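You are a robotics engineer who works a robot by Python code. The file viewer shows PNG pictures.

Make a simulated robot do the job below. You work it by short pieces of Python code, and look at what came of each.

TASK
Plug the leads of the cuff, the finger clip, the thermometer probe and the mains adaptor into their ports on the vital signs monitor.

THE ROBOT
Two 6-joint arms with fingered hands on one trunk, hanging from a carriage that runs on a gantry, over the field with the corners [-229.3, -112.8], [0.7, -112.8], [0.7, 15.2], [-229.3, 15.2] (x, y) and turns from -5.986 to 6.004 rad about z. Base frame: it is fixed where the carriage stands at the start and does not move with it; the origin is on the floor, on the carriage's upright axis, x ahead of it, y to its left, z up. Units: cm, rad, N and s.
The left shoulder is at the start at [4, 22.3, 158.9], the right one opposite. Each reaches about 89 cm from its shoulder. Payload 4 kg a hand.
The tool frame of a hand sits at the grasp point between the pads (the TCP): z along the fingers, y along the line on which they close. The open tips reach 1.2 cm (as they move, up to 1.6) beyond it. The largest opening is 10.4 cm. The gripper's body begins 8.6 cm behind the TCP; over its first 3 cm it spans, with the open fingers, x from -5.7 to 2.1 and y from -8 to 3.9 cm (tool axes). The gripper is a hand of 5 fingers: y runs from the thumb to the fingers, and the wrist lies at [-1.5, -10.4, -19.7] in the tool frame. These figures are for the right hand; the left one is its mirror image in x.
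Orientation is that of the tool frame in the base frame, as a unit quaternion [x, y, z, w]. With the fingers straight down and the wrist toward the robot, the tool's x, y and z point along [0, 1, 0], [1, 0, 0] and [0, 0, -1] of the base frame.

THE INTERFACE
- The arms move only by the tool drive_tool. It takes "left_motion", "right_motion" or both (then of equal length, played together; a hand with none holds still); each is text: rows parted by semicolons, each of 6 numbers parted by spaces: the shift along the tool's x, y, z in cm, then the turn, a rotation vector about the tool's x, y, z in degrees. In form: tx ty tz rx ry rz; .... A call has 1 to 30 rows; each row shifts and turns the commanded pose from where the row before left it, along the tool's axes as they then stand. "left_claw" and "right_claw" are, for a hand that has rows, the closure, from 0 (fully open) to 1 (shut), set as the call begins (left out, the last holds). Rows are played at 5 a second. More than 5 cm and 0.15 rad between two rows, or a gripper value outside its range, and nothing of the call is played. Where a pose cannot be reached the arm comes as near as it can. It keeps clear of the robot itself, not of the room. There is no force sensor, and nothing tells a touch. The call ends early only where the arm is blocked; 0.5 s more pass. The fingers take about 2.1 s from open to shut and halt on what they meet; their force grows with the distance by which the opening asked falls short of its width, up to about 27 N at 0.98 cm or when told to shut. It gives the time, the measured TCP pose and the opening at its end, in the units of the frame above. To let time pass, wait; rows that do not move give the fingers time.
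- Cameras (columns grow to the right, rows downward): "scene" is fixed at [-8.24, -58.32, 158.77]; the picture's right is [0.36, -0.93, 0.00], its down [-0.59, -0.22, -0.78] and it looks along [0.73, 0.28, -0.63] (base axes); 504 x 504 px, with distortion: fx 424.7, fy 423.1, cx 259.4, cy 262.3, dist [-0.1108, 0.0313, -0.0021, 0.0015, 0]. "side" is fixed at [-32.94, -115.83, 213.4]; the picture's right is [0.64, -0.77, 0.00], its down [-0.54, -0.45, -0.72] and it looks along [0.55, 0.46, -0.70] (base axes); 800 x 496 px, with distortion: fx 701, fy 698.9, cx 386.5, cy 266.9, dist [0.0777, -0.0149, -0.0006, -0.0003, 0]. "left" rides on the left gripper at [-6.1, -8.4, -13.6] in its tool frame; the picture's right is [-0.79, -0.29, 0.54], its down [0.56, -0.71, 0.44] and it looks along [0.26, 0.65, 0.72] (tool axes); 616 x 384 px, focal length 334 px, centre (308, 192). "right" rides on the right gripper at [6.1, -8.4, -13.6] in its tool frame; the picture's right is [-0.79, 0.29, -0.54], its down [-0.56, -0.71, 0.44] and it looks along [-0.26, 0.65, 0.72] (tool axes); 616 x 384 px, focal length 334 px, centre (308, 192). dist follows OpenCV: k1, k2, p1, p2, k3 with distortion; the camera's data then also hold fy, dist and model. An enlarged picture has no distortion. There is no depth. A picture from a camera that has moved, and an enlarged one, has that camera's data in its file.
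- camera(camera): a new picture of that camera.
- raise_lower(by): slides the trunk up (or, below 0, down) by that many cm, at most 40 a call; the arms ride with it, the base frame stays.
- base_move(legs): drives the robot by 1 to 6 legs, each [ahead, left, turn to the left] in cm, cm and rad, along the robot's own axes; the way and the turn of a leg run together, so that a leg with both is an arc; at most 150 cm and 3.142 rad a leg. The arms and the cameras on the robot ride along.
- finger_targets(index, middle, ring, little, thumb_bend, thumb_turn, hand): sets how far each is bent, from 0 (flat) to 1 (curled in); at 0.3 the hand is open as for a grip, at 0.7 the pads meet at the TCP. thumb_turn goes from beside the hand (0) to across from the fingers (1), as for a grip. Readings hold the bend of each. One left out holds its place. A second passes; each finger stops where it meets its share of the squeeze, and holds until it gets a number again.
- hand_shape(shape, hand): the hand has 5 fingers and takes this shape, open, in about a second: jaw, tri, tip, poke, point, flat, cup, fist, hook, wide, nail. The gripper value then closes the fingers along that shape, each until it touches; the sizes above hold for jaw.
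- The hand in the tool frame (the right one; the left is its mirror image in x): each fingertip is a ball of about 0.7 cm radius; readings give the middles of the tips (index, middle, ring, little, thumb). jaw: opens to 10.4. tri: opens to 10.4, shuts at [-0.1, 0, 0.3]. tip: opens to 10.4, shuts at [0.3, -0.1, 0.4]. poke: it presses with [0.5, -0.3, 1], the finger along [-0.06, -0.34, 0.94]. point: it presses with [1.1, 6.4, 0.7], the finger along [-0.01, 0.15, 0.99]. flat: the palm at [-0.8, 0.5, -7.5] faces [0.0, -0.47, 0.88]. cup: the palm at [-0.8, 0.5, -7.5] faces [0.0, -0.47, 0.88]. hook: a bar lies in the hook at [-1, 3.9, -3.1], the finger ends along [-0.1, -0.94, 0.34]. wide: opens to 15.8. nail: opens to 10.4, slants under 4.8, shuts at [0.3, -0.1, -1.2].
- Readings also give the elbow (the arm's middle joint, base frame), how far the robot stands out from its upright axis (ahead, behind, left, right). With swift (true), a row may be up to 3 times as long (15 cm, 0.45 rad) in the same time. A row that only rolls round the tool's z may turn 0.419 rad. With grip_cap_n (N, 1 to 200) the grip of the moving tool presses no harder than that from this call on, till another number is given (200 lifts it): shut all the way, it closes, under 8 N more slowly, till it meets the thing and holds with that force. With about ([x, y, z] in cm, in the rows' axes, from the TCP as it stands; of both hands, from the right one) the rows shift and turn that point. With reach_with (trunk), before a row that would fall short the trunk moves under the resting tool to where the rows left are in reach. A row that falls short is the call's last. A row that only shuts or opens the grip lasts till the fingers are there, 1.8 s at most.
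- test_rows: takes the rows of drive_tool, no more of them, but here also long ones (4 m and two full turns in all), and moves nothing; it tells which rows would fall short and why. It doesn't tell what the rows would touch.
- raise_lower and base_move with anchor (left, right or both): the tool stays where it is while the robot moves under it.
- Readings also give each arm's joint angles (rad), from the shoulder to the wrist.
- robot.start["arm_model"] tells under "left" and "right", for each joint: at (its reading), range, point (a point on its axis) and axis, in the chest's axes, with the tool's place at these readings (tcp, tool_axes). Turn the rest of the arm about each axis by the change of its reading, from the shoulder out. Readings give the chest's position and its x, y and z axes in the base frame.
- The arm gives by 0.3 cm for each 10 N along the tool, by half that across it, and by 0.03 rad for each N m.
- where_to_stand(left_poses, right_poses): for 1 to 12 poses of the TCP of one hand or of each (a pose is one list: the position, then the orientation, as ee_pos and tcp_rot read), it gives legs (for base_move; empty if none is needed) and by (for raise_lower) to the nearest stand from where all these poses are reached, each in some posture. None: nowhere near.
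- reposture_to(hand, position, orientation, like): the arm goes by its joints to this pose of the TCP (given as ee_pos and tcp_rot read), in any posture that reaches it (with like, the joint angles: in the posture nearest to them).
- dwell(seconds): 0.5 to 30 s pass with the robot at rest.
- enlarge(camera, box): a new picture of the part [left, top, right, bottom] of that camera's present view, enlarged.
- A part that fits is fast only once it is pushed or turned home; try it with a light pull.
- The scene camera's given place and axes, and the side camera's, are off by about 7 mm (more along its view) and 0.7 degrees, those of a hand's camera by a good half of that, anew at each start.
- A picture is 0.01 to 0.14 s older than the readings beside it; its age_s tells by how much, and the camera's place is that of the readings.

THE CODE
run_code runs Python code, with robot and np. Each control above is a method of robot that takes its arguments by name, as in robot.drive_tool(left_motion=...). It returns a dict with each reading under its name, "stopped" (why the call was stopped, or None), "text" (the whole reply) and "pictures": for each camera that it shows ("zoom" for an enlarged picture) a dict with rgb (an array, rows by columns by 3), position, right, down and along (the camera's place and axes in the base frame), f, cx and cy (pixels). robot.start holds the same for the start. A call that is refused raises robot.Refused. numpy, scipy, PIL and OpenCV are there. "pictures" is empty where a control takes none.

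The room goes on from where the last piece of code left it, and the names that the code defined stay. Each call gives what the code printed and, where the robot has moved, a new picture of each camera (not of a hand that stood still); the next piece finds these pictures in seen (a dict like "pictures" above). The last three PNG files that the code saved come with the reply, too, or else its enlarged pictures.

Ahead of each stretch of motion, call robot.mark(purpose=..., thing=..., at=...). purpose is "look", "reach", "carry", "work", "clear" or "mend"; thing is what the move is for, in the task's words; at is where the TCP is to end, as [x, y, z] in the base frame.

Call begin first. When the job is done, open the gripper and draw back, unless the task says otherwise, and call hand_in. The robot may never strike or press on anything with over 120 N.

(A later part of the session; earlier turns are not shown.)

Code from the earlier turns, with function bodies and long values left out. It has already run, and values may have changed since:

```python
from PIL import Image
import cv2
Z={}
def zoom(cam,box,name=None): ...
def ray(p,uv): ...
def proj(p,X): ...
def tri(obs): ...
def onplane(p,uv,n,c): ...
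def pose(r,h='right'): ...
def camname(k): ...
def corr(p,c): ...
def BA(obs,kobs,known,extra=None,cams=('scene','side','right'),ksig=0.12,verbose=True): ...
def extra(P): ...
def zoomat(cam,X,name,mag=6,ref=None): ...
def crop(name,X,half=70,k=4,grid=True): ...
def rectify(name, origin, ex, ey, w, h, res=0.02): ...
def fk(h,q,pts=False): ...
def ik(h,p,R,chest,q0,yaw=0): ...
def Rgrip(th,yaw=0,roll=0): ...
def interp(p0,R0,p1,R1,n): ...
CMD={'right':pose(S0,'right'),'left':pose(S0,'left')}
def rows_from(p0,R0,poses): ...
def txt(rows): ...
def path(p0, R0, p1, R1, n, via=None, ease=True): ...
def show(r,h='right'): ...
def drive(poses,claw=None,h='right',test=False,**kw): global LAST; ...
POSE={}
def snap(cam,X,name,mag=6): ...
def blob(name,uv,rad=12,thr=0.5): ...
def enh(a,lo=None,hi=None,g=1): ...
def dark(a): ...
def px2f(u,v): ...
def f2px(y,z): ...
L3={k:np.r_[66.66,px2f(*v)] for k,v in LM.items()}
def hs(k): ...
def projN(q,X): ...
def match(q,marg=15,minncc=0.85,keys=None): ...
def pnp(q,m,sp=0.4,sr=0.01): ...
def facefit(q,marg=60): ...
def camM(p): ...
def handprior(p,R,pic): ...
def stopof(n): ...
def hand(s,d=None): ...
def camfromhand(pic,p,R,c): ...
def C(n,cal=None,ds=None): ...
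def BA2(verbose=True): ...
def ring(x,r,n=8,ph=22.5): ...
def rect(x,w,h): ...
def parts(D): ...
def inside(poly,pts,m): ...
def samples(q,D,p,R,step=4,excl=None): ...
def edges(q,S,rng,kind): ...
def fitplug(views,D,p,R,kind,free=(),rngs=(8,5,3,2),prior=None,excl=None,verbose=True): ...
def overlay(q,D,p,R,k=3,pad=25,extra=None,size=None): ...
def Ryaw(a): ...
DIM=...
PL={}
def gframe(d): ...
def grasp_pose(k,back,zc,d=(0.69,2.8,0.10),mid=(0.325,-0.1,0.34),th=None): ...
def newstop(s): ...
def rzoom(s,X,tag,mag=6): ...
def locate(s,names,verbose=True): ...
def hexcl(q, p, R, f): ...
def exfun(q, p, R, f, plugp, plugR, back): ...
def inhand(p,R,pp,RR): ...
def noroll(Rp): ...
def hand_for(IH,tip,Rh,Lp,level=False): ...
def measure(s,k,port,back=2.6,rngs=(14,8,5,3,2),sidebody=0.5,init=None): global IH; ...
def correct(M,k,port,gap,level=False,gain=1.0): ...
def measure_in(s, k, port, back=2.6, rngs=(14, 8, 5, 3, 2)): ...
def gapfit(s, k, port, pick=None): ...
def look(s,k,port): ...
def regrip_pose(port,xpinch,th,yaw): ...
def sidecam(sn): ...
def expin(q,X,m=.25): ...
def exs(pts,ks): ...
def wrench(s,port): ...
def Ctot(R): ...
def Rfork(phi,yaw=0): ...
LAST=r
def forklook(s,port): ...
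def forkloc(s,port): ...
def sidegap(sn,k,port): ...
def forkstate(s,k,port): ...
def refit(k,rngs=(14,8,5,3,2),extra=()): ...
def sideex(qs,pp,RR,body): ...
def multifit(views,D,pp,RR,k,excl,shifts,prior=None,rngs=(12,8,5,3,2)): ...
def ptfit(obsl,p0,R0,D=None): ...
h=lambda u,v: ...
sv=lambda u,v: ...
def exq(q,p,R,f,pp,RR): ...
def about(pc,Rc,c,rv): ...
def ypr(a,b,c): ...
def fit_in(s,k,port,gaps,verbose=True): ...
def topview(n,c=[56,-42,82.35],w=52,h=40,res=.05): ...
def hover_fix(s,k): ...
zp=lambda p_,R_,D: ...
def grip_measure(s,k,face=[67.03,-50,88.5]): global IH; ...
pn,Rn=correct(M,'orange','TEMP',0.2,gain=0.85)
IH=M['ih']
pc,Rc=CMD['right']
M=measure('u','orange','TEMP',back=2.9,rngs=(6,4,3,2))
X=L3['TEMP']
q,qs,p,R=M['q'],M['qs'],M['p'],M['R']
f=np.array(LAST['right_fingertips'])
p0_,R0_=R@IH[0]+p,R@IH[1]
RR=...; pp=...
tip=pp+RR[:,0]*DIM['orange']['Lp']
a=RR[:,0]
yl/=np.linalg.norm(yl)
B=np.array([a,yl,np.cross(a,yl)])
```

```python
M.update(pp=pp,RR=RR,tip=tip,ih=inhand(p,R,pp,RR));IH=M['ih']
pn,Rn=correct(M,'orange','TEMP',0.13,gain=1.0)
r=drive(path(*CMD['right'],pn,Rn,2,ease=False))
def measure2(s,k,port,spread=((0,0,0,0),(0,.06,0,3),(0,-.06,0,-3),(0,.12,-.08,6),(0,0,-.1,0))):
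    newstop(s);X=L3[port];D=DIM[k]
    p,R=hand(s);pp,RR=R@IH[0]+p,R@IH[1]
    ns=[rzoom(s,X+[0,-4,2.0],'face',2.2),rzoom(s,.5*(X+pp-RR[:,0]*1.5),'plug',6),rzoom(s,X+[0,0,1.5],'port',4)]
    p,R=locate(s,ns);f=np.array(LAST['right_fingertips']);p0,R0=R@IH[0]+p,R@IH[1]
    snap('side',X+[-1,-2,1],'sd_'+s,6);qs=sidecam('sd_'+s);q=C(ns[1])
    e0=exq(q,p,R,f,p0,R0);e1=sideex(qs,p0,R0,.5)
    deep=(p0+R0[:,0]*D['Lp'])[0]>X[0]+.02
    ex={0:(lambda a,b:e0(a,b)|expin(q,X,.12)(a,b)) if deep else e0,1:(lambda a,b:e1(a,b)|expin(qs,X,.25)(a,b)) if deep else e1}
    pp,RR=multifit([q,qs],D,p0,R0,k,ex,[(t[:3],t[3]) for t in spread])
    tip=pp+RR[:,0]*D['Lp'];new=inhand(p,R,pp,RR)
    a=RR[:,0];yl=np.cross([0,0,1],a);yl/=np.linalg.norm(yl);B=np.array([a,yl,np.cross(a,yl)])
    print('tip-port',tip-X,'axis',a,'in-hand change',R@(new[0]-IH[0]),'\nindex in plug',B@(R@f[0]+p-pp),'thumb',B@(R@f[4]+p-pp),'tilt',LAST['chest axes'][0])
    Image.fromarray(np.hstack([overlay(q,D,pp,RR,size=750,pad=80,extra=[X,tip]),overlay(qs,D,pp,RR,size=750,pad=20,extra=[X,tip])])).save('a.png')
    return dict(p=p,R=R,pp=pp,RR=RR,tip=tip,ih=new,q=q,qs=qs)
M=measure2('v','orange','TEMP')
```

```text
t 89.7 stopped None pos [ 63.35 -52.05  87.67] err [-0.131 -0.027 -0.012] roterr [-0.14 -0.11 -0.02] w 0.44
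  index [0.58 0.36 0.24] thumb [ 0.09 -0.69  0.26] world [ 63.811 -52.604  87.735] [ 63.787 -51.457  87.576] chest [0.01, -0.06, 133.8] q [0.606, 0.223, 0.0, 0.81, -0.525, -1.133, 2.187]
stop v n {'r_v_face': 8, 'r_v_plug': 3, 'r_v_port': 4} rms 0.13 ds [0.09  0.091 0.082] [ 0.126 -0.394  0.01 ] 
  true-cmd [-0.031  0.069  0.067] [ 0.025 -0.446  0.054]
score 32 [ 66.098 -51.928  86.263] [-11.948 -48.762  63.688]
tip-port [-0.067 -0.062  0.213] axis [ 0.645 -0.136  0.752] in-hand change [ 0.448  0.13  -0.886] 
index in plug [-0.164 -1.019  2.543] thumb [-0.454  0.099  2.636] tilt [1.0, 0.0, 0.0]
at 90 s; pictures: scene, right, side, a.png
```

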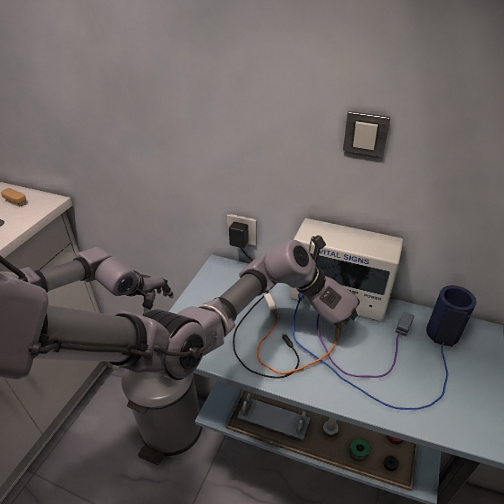

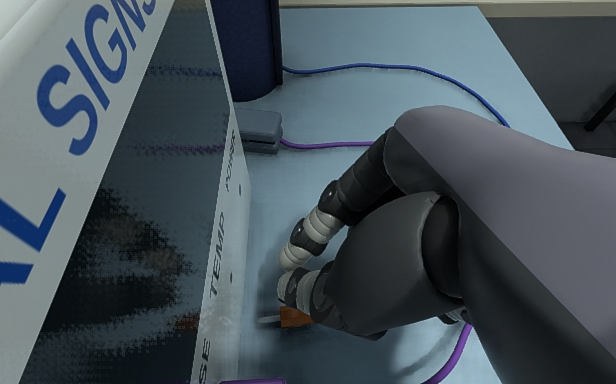

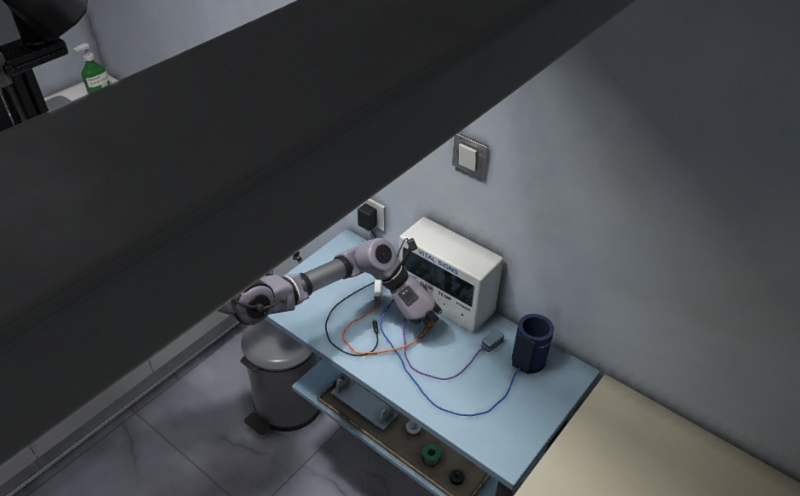

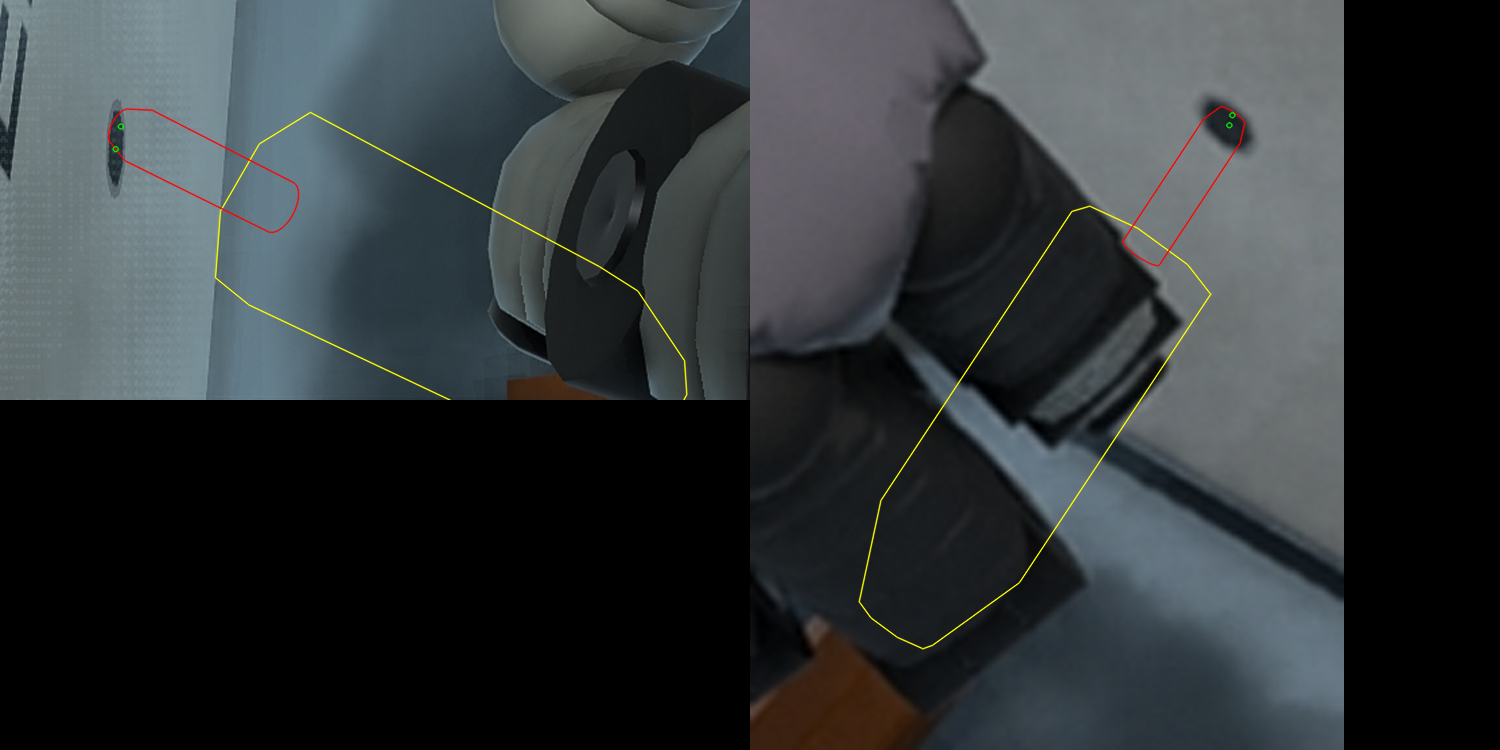

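```python
zoom('side',[310,255,470,375],'sd_map');zoom('scene',[220,260,370,410],'sc_map')
Image.fromarray(Z['sd_map']['rgb']).save('c.png')
Image.fromarray(topview('sd_map',[57,-40,82.5],48,40)).save('a.png')
Image.fromarray(topview('sc_map',[57,-40,82.5],48,40)).save('b.png')
```

```text
sd_map (499, 800, 3) 2912.0 385.3 49.3
sc_map (504, 504, 3) 1390.1 132.9 7.6
at 90 s; pictures: c.png, a.png, b.png
```

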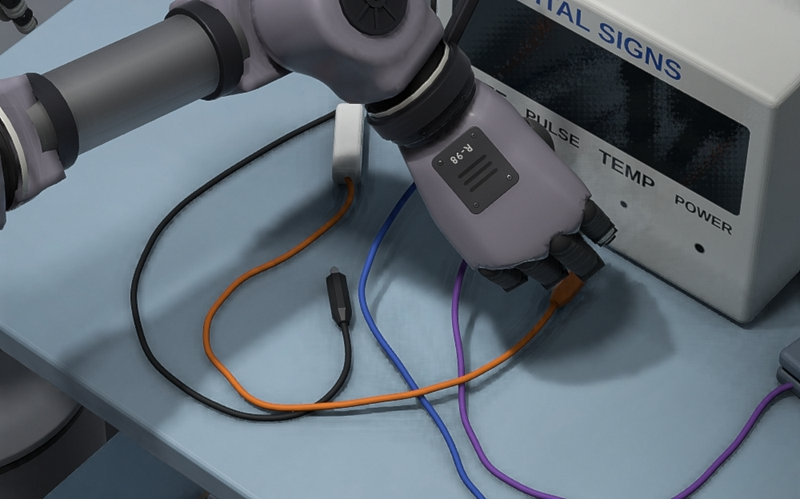

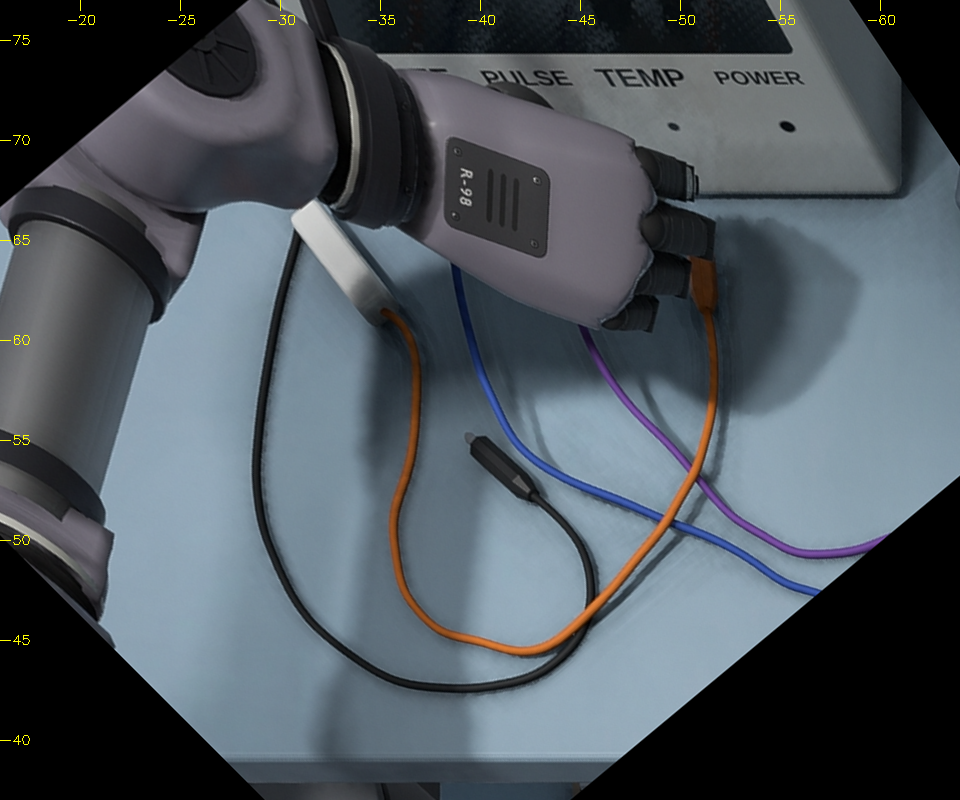

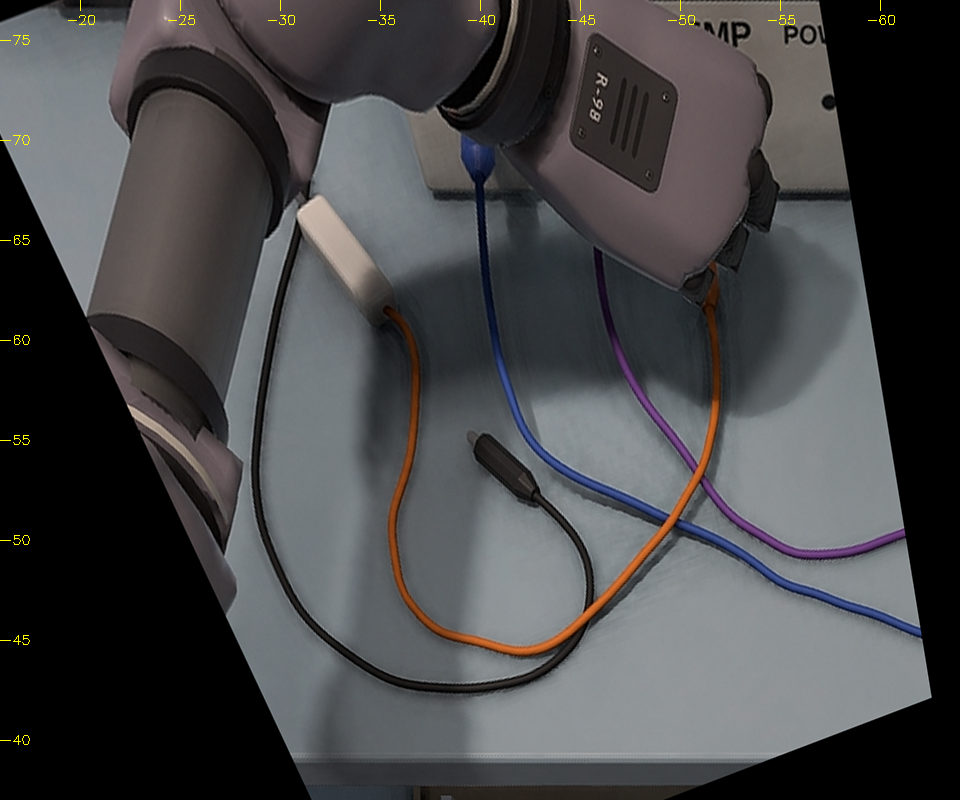

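```python
print(CMD['right'])
print(DIM); print(PL); print(L3)
r=robot.camera(camera='side'); r2=robot.camera(camera='scene'); r3=robot.camera(camera='right')
from PIL import Image
Image.fromarray(r['pictures']['side']['rgb']).save('a.png')
Image.fromarray(r2['pictures']['scene']['rgb']).save('b.png')
Image.fromarray(r3['pictures']['right']['rgb']).save('c.png')
```

```text
(array([ 63.481, -52.023,  87.682]), array([[ 0.779, -0.33 ,  0.532],
       [-0.338, -0.937, -0.086],
       [ 0.527, -0.113, -0.842]]))
{'blue': {'w': np.float64(1.4587481056332283), 'Lb': np.float64(2.694558040358307), 'Lt': np.float64(0.8967764512125858), 'Rt': np.float64(0.31968799067902537), 'rp': np.float64(0.31150776350902726), 'Lp': np.float64(2.9657326652023412), 'cl': np.float64(0.15685374448947104), 'cr': np.float64(0.12456748131261787)}, 'orange': {'w': np.float64(1.195924011408559), 'Lb': np.float64(2.817639145867338), 'Lt': np.float64(0.8036340020228347), 'Rt': np.float64(0.3429853464131646), 'rp': np.float64(0.17148760569223345), 'Lp': np.float64(1.3354611751173193), 'cl': np.float64(0.15352265444234764), 'cr': np.float64(0.05659379400422945)}, 'black': {'w': np.float64(1.1735661724981816), 'Lb': np.float64(2.8330491824454636), 'Lt': 0.8, 'Rt': 0.3, 'rp': np.float64(0.2634697377221343), 'Lp': np.float64(0.9157915560907961), 'cl': np.float64(0.16164869809160745), 'cr': np.float64(0.11722210134645515)}, 'purple': {'bw': 1.66, 'bh': np.float64(1.1641371935814857), 'Lb': 2.74, 'rr': 0.17, 'pw': 1.2, 'ph': 0.45, 'Lp': 0.9, 'cl': 0.2, 'cr': 0.09}}
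{'blue': [array([ 53.555, -46.993,  82.871]), array([[ 1.   , -0.015,  0.004],
       [ 0.015,  0.994, -0.107],
       [-0.002,  0.107,  0.994]])], 'orange': (array([ 53.263, -35.3  ,  83.423]), array([[ 0.995, -0.095, -0.015],
       [ 0.095,  0.995, -0.015],
       [ 0.016,  0.013,  1.   ]])), 'black': [array([ 54.693, -39.963,  82.722]), array([[ 0.991, -0.134,  0.005],
       [ 0.134,  0.991, -0.015],
       [-0.003,  0.016,  1.   ]])], 'purple': (array([ 54.421, -54.886,  82.68 ]), array([[ 0.985,  0.175,  0.   ],
       [-0.175,  0.985, -0.   ],
       [-0.   ,  0.   ,  1.   ]]))}
{'L0': array([ 67.028, -39.483,  89.943]), 'L1': array([ 67.028, -41.594,  90.027]), 'L2': array([ 67.028, -42.535,  90.029]), 'L3': array([ 67.026, -50.407,  90.077]), 'L4': array([ 67.026, -51.284,  89.937]), 'L5': array([ 67.026, -52.473,  89.945]), 'L6': array([ 67.026, -53.509,  90.033]), 'L7': array([ 67.028, -40.665,  89.898]), 'L8': array([ 67.027, -47.354,  89.927]), 'L9': array([ 67.027, -48.116,  89.929]), 'L10': array([ 67.025, -56.606,  89.939]), 'L11': array([ 67.027, -44.862,  90.01 ]), 'L12': array([ 67.027, -45.76 ,  89.901]), 'L13': array([ 67.027, -46.458,  89.837]), 'L14': array([ 67.026, -55.785,  90.005]), 'L15': array([ 67.025, -57.54 ,  89.947]), 'L16': array([ 67.025, -58.364,  89.936]), 'L17': array([ 67.025, -59.136,  89.965]), 'POWER': array([ 67.025, -57.546,  87.055]), 'CUFF': array([ 67.028, -41.054,  87.055]), 'PULSE': array([ 67.027, -46.555,  87.054]), 'TEMP': array([ 67.026, -52.049,  87.054]), 'V0': array([ 67.027, -45.378,  99.761]), 'V1': array([ 67.027, -46.785,  99.757]), 'V2': array([ 67.027, -48.192,  99.754]), 'V3': array([ 67.027, -49.6  ,  99.751]), 'V4': array([ 67.026, -51.007,  99.747]), 'V5': array([ 67.026, -52.414,  99.743]), 'V6': array([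 67.026, -53.82 ,  99.738])}
at 90 s; pictures: a.png, b.png, c.png
```

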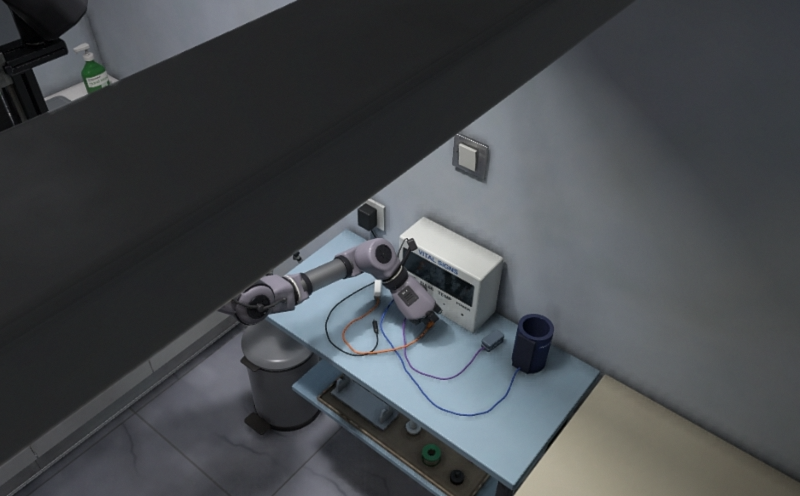

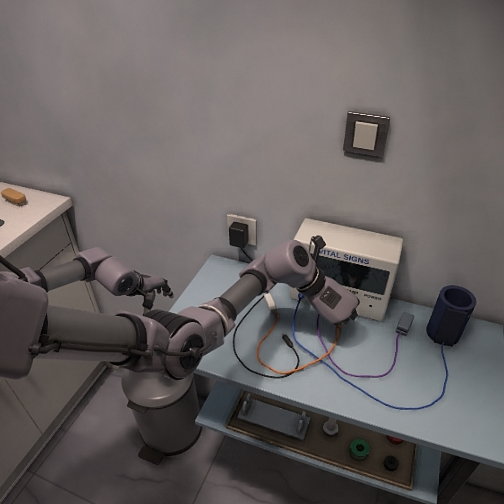

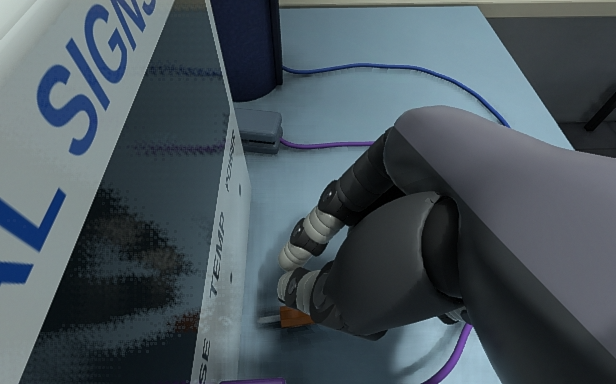

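```python
snap('side',np.array([62,-51,84]),'sd_o1',6);snap('scene',np.array([62,-51,84]),'sc_o1',6)
snap('side',np.array([58,-38,83]),'sd_o2',6);snap('scene',np.array([58,-38,83]),'sc_o2',6)
Image.fromarray(enh(Z['sd_o1']['rgb'],g=.8)).save('a.png');Image.fromarray(enh(Z['sd_o2']['rgb'],g=.8)).save('b.png');Image.fromarray(np.hstack([enh(Z['sc_o1']['rgb'],g=.8),enh(Z['sc_o2']['rgb'],g=.8)])).save('c.png')
```

```text
at 90 s; pictures: a.png, b.png, c.png
```

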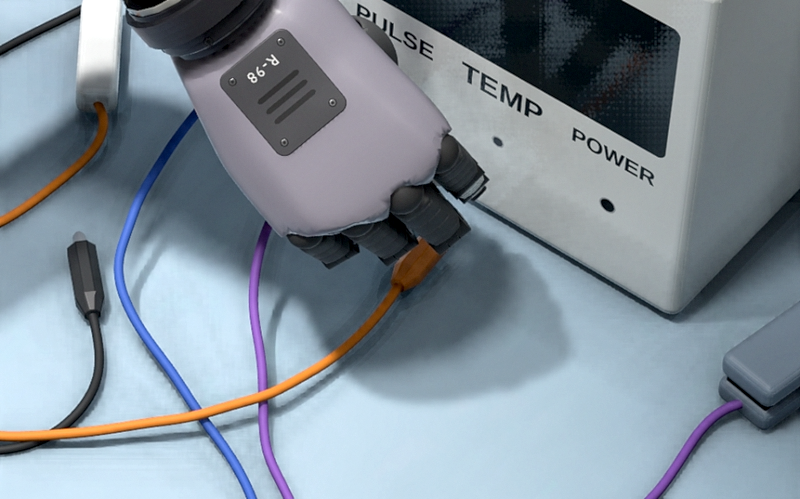

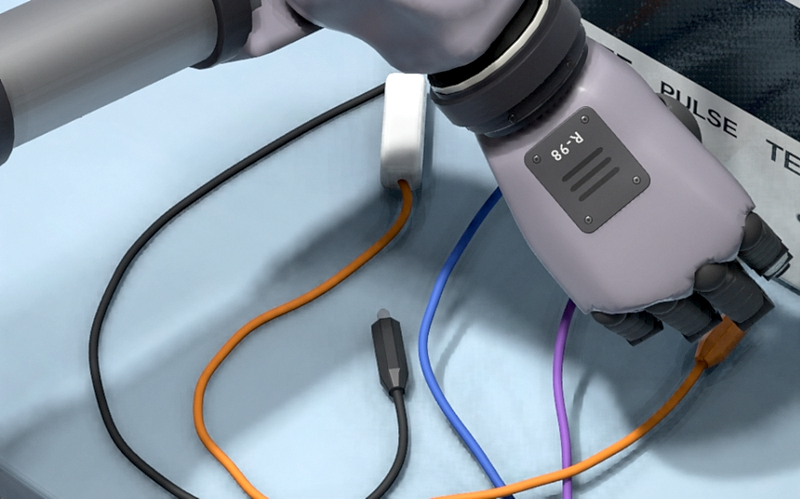

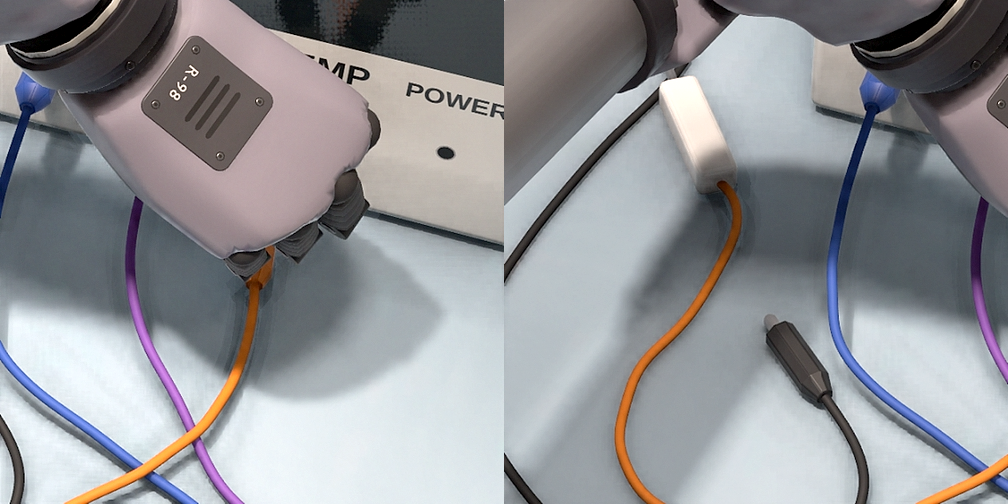

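```python
newstop('w');locate('w',[rzoom('w',L3['TEMP']+[0,-4,2.0],'face',2.2),rzoom('w',L3['TEMP']+[0,0,1.5],'port',4)])
p,R=hand('w');print(p,R)
def cropv(name,uv,half,k):
    u,v=int(uv[0]),int(uv[1])
    im=np.array(Image.fromarray(Z[name]['rgb']).crop((u-half,v-half,u+half,v+half)).resize((2*half*k,2*half*k),Image.BICUBIC))
    im=enh(im,g=.6).copy()
    for a in range((u-half)//20*20+20,u+half,20):
        cv2.line(im,((a-u+half)*k,0),((a-u+half)*k,8),(255,255,0),1);cv2.putText(im,str(a),((a-u+half)*k-12,20),0,.4,(255,255,0),1)
    for a in range((v-half)//20*20+20,v+half,20):
        cv2.line(im,(0,(a-v+half)*k),(8,(a-v+half)*k),(255,255,0),1);cv2.putText(im,str(a),(10,(a-v+half)*k+4),0,.4,(255,255,0),1)
    return im
Image.fromarray(cropv('sd_o1',(390,220),120,4)).save('a.png');Image.fromarray(cropv('sc_o1',(300,210),100,5)).save('b.png')
```

```text
stop w n {'r_w_face': 8, 'r_w_port': 4} rms 0.19 ds [0.089 0.087 0.08 ] [ 0.079 -0.309  0.006] 
  true-cmd [-0.032  0.065  0.065] [-0.023 -0.36   0.05 ]
[ 63.449 -51.958  87.747] [[ 0.776 -0.329  0.538]
 [-0.337 -0.937 -0.086]
 [ 0.532 -0.115 -0.839]]
at 90 s; pictures: a.png, b.png
```

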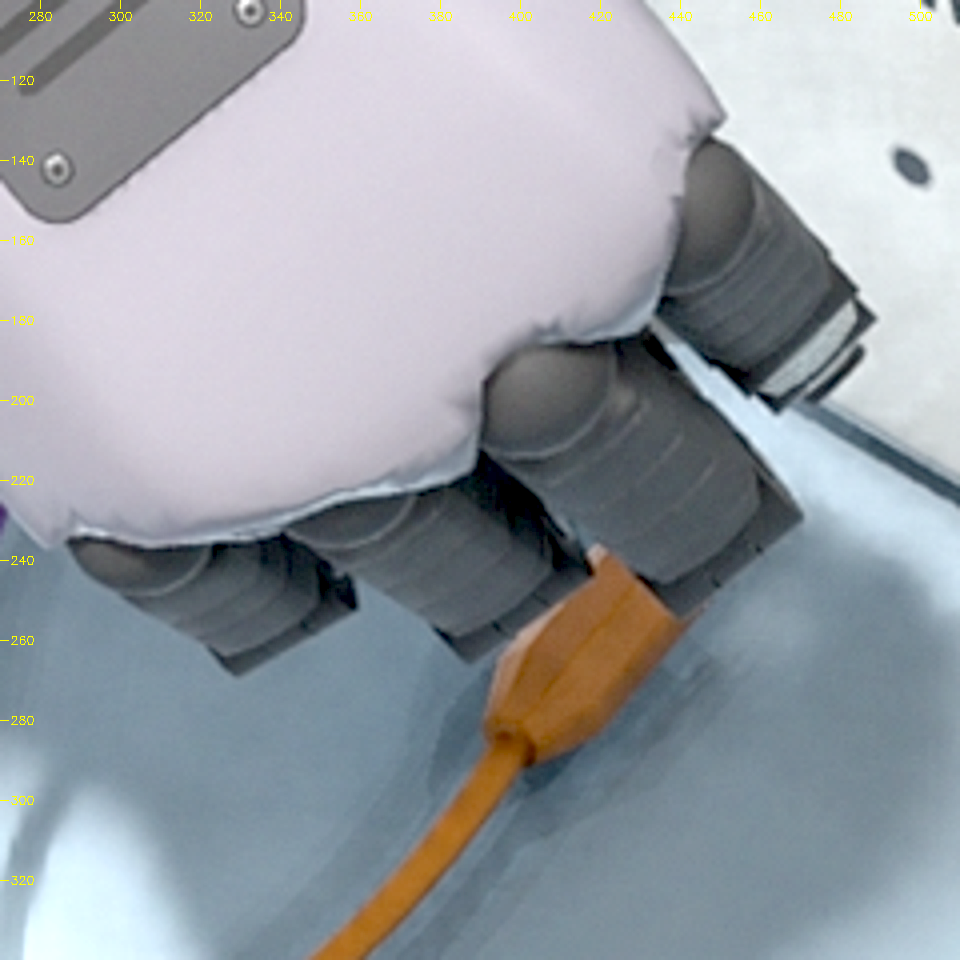

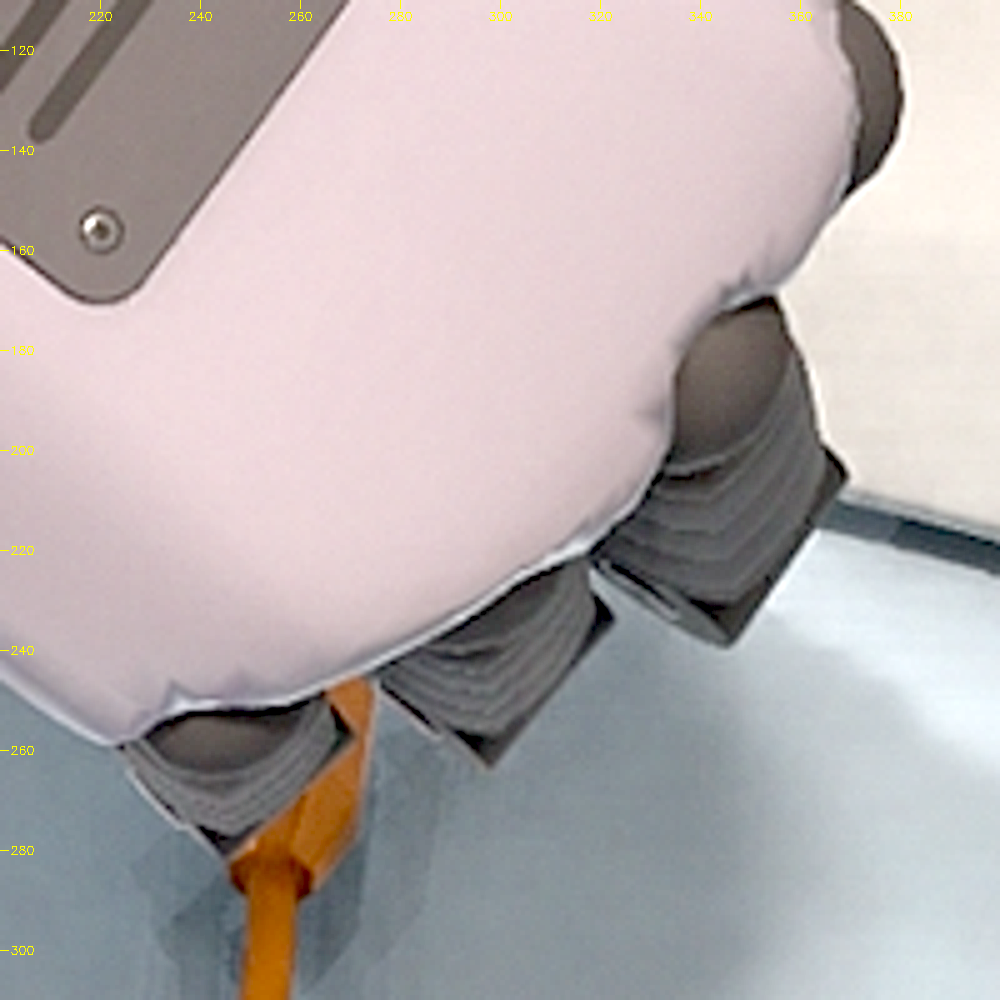

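```python
qs=C('sd_o1');qc=C('sc_o1')
for nm,a,b in [('little0',(329,269),(246,281)),('little1',(359,251),(271,257)),('ring0',(387,265),(297,263)),('ring1',(420,245),(323,233)),('mid0',(437,256),(346,238)),('mid1',(470,229),(369,205))]:
    X,e=tri([(qs,a),(qc,b)]);print(nm,X,e.round(2),'tool',R.T@(X-p),'rel z',X[2]-p[2])
n=rzoom('w',[64,-51.1,82.75],'oplug',5);q=C(n)
f=np.array(LAST['right_fingertips'])
best=None
ut=projN(q,R@f[4]+p)
Image.fromarray(enh(cv2.resize(Z[n]['rgb'],None,fx=1.6,fy=1.6,interpolation=cv2.INTER_CUBIC),g=.7)).save('a.png')
# camera housing
Xc=R@np.array([6.1,-8.4,-13.6])+p;print('camera',Xc)
snap('side',Xc,'sd_o3',6);snap('scene',Xc,'sc_o3',6)
Image.fromarray(cropv('sd_o3',projN(C('sd_o3'),Xc),110,4)).save('b.png');Image.fromarray(cropv('sc_o3',projN(C('sc_o3'),Xc),110,4)).save('c.png')
print(projN(C('sd_o3'),Xc),projN(C('sc_o3'),Xc))
```

```text
little0 [ 56.125 -51.66   88.453] [0.02 0.02] tool [-5.411  2.048 -4.556] rel z 0.7058881530704326
little1 [ 57.186 -52.302  88.999] [0.02 0.02] tool [-4.08   2.238 -4.388] rel z 1.2523319687142873
ring0 [ 57.831 -53.241  88.329] [0. 0.] tool [-3.619  2.983 -3.398] rel z 0.5821135460759734
ring1 [ 59.089 -53.894  88.931] [0.03 0.03] tool [-2.101  3.113 -3.171] rel z 1.1842836367951293
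mid0 [ 59.038 -54.772  89.001] [0.06 0.06] tool [-1.807  3.945 -3.181] rel z 1.2536315103919264
mid1 [ 60.476 -55.271  89.641] [0.01 0.01] tool [-0.182  3.866 -2.901] rel z 1.893832391817611
camera [ 63.634 -44.97  103.363]
[400.165 249.447] [250.687 252.543]
at 90 s; pictures: a.png, b.png, c.png
```

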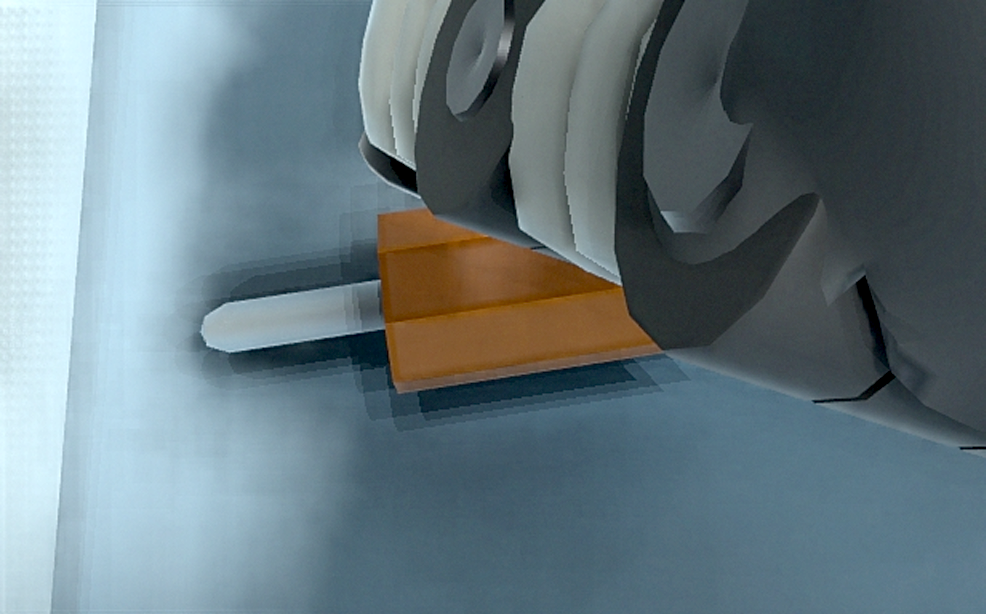

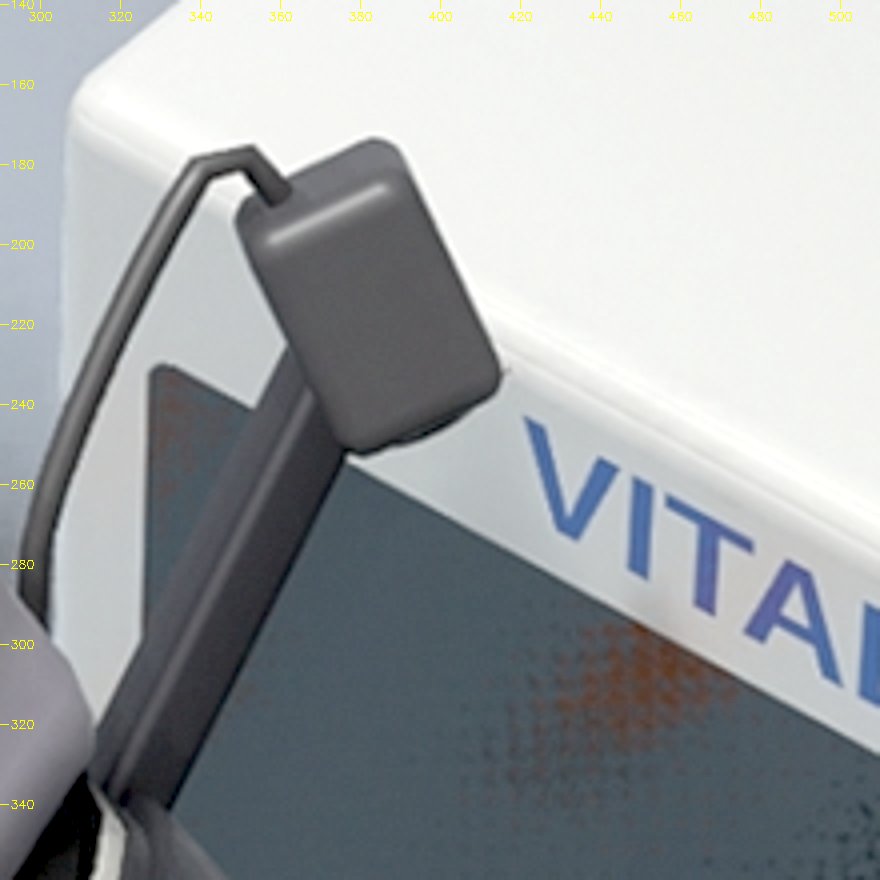

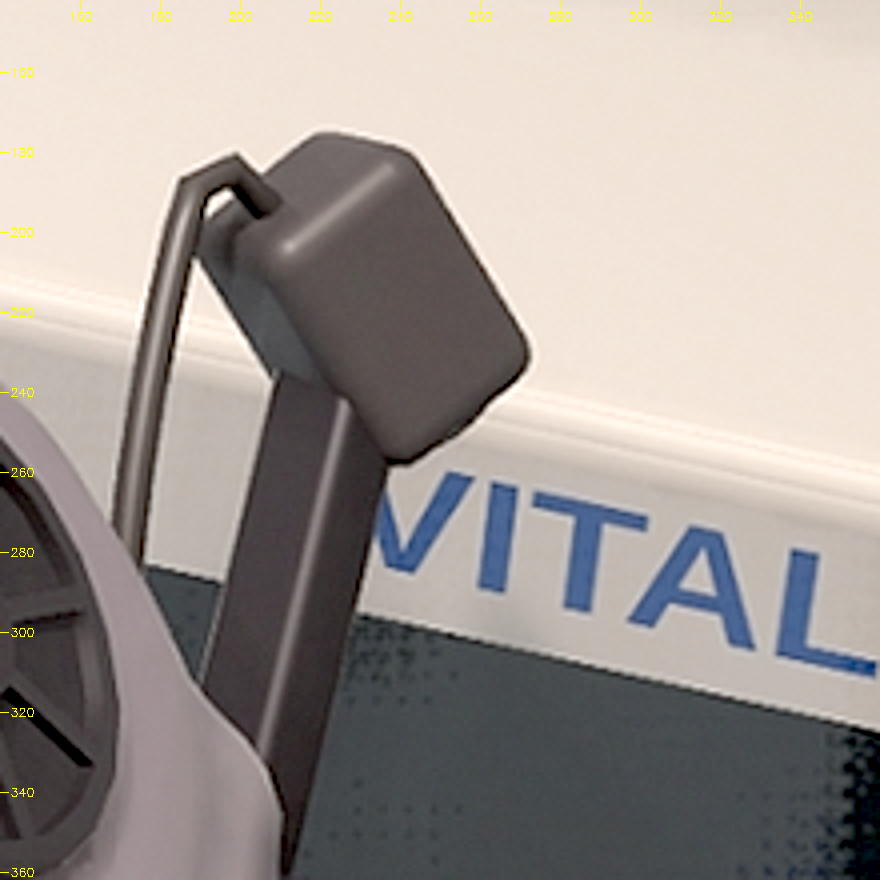

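```python
print([k for k in Z if k[:4] in ('r_p_','r_q_','r_r_','r_s_','r_t_','r_u_','r_v_') or k in ['sd_'+c for c in 'pqrstuv']])
print([k for k in POSE if k in ['sd_'+c for c in 'opqrstuv']])
n=rzoom('w',R@np.array([0.3,0,0.3])+p,'tips',6);q=C(n)
def ballov(q,p,R,f,k=1.5,g=.7):
    im=enh(cv2.resize(q['rgb'],None,fx=k,fy=k,interpolation=cv2.INTER_CUBIC),g=g).copy()
    for t in (f[0],f[4]):
        X=R@t+p;v=X-q['position'];v/=np.linalg.norm(v);a=np.cross(v,[0,0,1]);a/=np.linalg.norm(a);b=np.cross(v,a)
        pts=X+0.7*(np.outer(np.cos(np.linspace(0,6.283,40)),a)+np.outer(np.sin(np.linspace(0,6.283,40)),b))
        cv2.polylines(im,[(projN(q,pts)*k).round().astype(np.int32)],True,(0,255,0),1)
    return im
Image.fromarray(ballov(q,p,R,f)).save('a.png')
ims=[]
for s in 'opqrstuv':
    if 'r_%s_plug'%s in Z and 'sd_'+s in POSE:
        ims.append(cv2.putText(cv2.resize(ballov(C('r_%s_plug'%s),*hand(s),POSE['sd_'+s][1],1),(616,384)),s,(10,30),0,1,(255,255,0),2));print(s,hand(s)[0],POSE['sd_'+s][1][[0,4]].ravel())
while len(ims)%2: ims.append(ims[0]*0)
Image.fromarray(np.vstack([np.hstack(ims[i:i+2]) for i in range(0,len(ims),2)])).save('b.png')
```

```text
['r_p_full', 'r_p_face', 'r_p_plug', 'r_q_full', 'r_q_face', 'r_q_plug', 'sd_q', 'r_r_full', 'r_r_face', 'r_r_plug', 'sd_r', 'r_s_full', 'r_s_face', 'r_s_plug', 'r_s_port', 'sd_s', 'r_t_full', 'r_t_face', 'r_t_plug', 'r_t_port', 'sd_t', 'r_u_full', 'r_u_face', 'r_u_plug', 'r_u_port', 'sd_u', 'r_v_full', 'r_v_face', 'r_v_plug', 'r_v_port', 'sd_v']
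['sd_q', 'sd_r', 'sd_s', 'sd_t', 'sd_u', 'sd_v']
q [ 51.075 -35.576  83.075] [ 0.58  0.9   0.34 -0.01 -1.26  0.25]
r [ 50.906 -35.562  83.86 ] [ 0.58  0.9   0.34 -0.1  -1.17  0.33]
s [ 62.515 -52.013  87.386] [ 0.58  0.9   0.34  0.01 -1.28  0.26]
t [ 63.177 -52.01   87.646] [ 0.58  0.9   0.34  0.01 -1.28  0.26]
u [ 63.45  -51.976  87.58 ] [ 0.55  0.89  0.5   0.03 -1.14  0.31]
v [ 63.45  -51.954  87.749] [ 0.58  0.36  0.24  0.09 -0.69  0.26]
at 90 s; pictures: a.png, b.png
```

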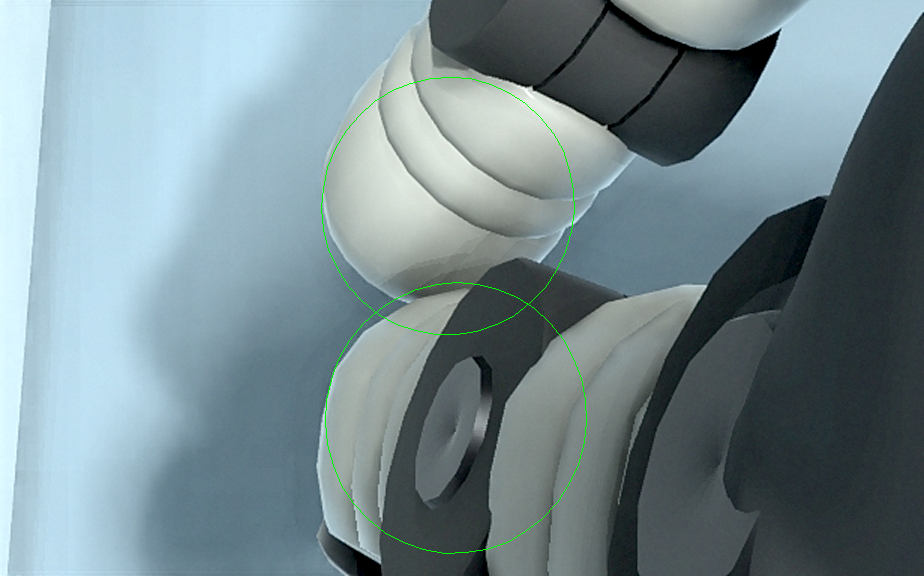

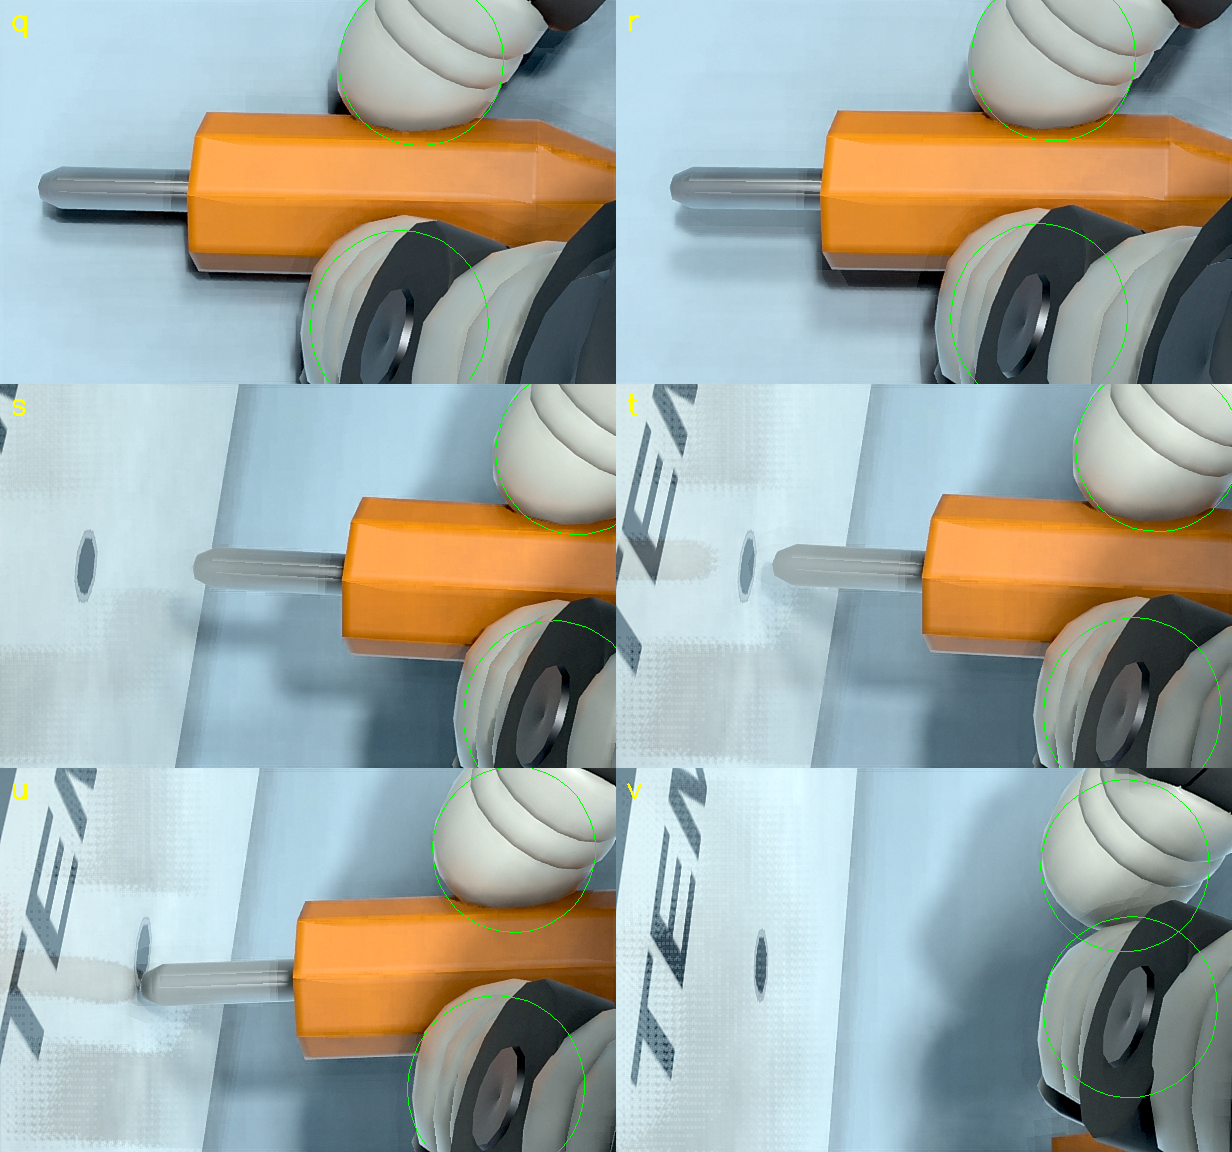

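```python
k='orange';D=DIM[k]
ih=None
for s in 'qrstu':
    ph,Rh=hand(s);ff=POSE['sd_'+s][1];q=C('r_%s_plug'%s)
    try: qs=sidecam('sd_'+s) if s in 'stu' else C('sd_'+s)
    except Exception as e: qs=C('sd_'+s)
    p0,R0=Rh@IH[0]+ph,Rh@IH[1]
    ex={0:exq(q,ph,Rh,ff,p0,R0),1:sideex(qs,p0,R0,.5)}
    pp,RR=multifit([q,qs],D,p0,R0,k,ex,[((0,dy,dz),a) for dy,dz in((0,0),(0,-.15),(0,-.3),(.1,-.2),(0,.1)) for a in(0,5)])
    a=RR[:,0];yl=np.cross([0,0,1],a);yl/=np.linalg.norm(yl);B=np.array([a,yl,np.cross(a,yl)])
    print(s,'index',B@(Rh@ff[0]+ph-pp),'thumb',B@(Rh@ff[4]+ph-pp),'ball z',(Rh@ff[0]+ph)[2].round(2),(Rh@ff[4]+ph)[2].round(2),'tip-port',pp+a*D['Lp']-L3['TEMP'])
```

```text
score 235 [ 53.263 -35.301  82.772] [ 5.467 -0.947  0.803]
q index [-1.778 -1.104  0.269] thumb [-1.749  1.137  0.283] ball z 83.01 83.03 tip-port [-12.434  16.875  -4.26 ]
score 250 [ 53.115 -35.299  83.446] [ 6.323 -1.155  0.232]
r index [-1.811 -1.064  0.386] thumb [-1.796  1.112  0.272] ball z 83.8 83.68 tip-port [-12.584  16.897  -3.581]
score 106 [ 64.705 -52.005  86.924] [ -0.189   5.633 -13.05 ]
s index [-1.81  -1.059  0.217] thumb [-1.733  1.195  0.232] ball z 87.32 87.33 tip-port [-0.992  0.039 -0.261]
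score 107 [ 65.376 -51.989  87.094] [ 0.675  5.487 -4.756]
t index [-1.832 -1.04   0.29 ] thumb [-1.744  1.213  0.32 ] ball z 87.56 87.58 tip-port [-0.321  0.076 -0.087]
score 213 [ 65.64  -51.915  86.944] [  4.412   0.587 -10.335]
u index [-1.796 -0.955  0.378] thumb [-1.627  1.139  0.501] ball z 87.34 87.46 tip-port [-0.055  0.236 -0.123]
at 90 s; pictures: none, as the robot has not moved
```

```python
p,R=hand('w');f=np.array(LAST['right_fingertips'])
q=C('r_w_oplug');qs=sidecam('sd_o1');qc=C('sc_o1')
p0=np.array([65.0,-51.1,82.76]);R0=ypr(7,0,0)
def exh(pts,ks):
    u,v=pts[:,0]*1.6,pts[:,1]*1.6
    return (u>640)|((v<300)&(u>410))
exs=lambda pts,ks:(pts[:,1]<256)|(ks==1)
exc=lambda pts,ks:np.ones(len(pts),bool)
pr=lambda p_,R_,D:np.repeat([(p_[2]-82.76)/.03,R_[2,0]/.01],20)
pp,RR=multifit([q,qs],DIM['orange'],p0,R0,'orange',{0:exh,1:exs},[((dx,dy,0),a) for dx in(-.2,0,.2) for dy in(-.2,0,.2) for a in(-3,3)],prior=pr)
Image.fromarray(np.hstack([overlay(q,DIM['orange'],pp,RR,size=700,pad=60),overlay(qs,DIM['orange'],pp,RR,size=700,pad=30)])).save('a.png')
n=rzoom('w',np.array([390.,270.]),'thumb',2.2)
im=enh(cv2.resize(Z[n]['rgb'],None,fx=2,fy=2,interpolation=cv2.INTER_CUBIC),g=.5).copy()
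qq=C(n)
for y in np.arange(-7,1.1,1):
  for z in np.arange(-11,1.1,1):
    X=R@np.array([0.8,y,z])+p
    u=projN(qq,X)*2
    if np.all(np.abs(u)<3000):
        cv2.circle(im,(int(u[0]),int(u[1])),2,(255,255,0),-1);cv2.putText(im,'%d,%d'%(y,z),(int(u[0])+3,int(u[1])),0,.35,(0,255,0),1)
Image.fromarray(im).save('b.png')
```

```text
score 201 [ 64.794 -51.147  82.766] [ 5.84   0.077 -5.781]
at 90 s; pictures: a.png, b.png
```

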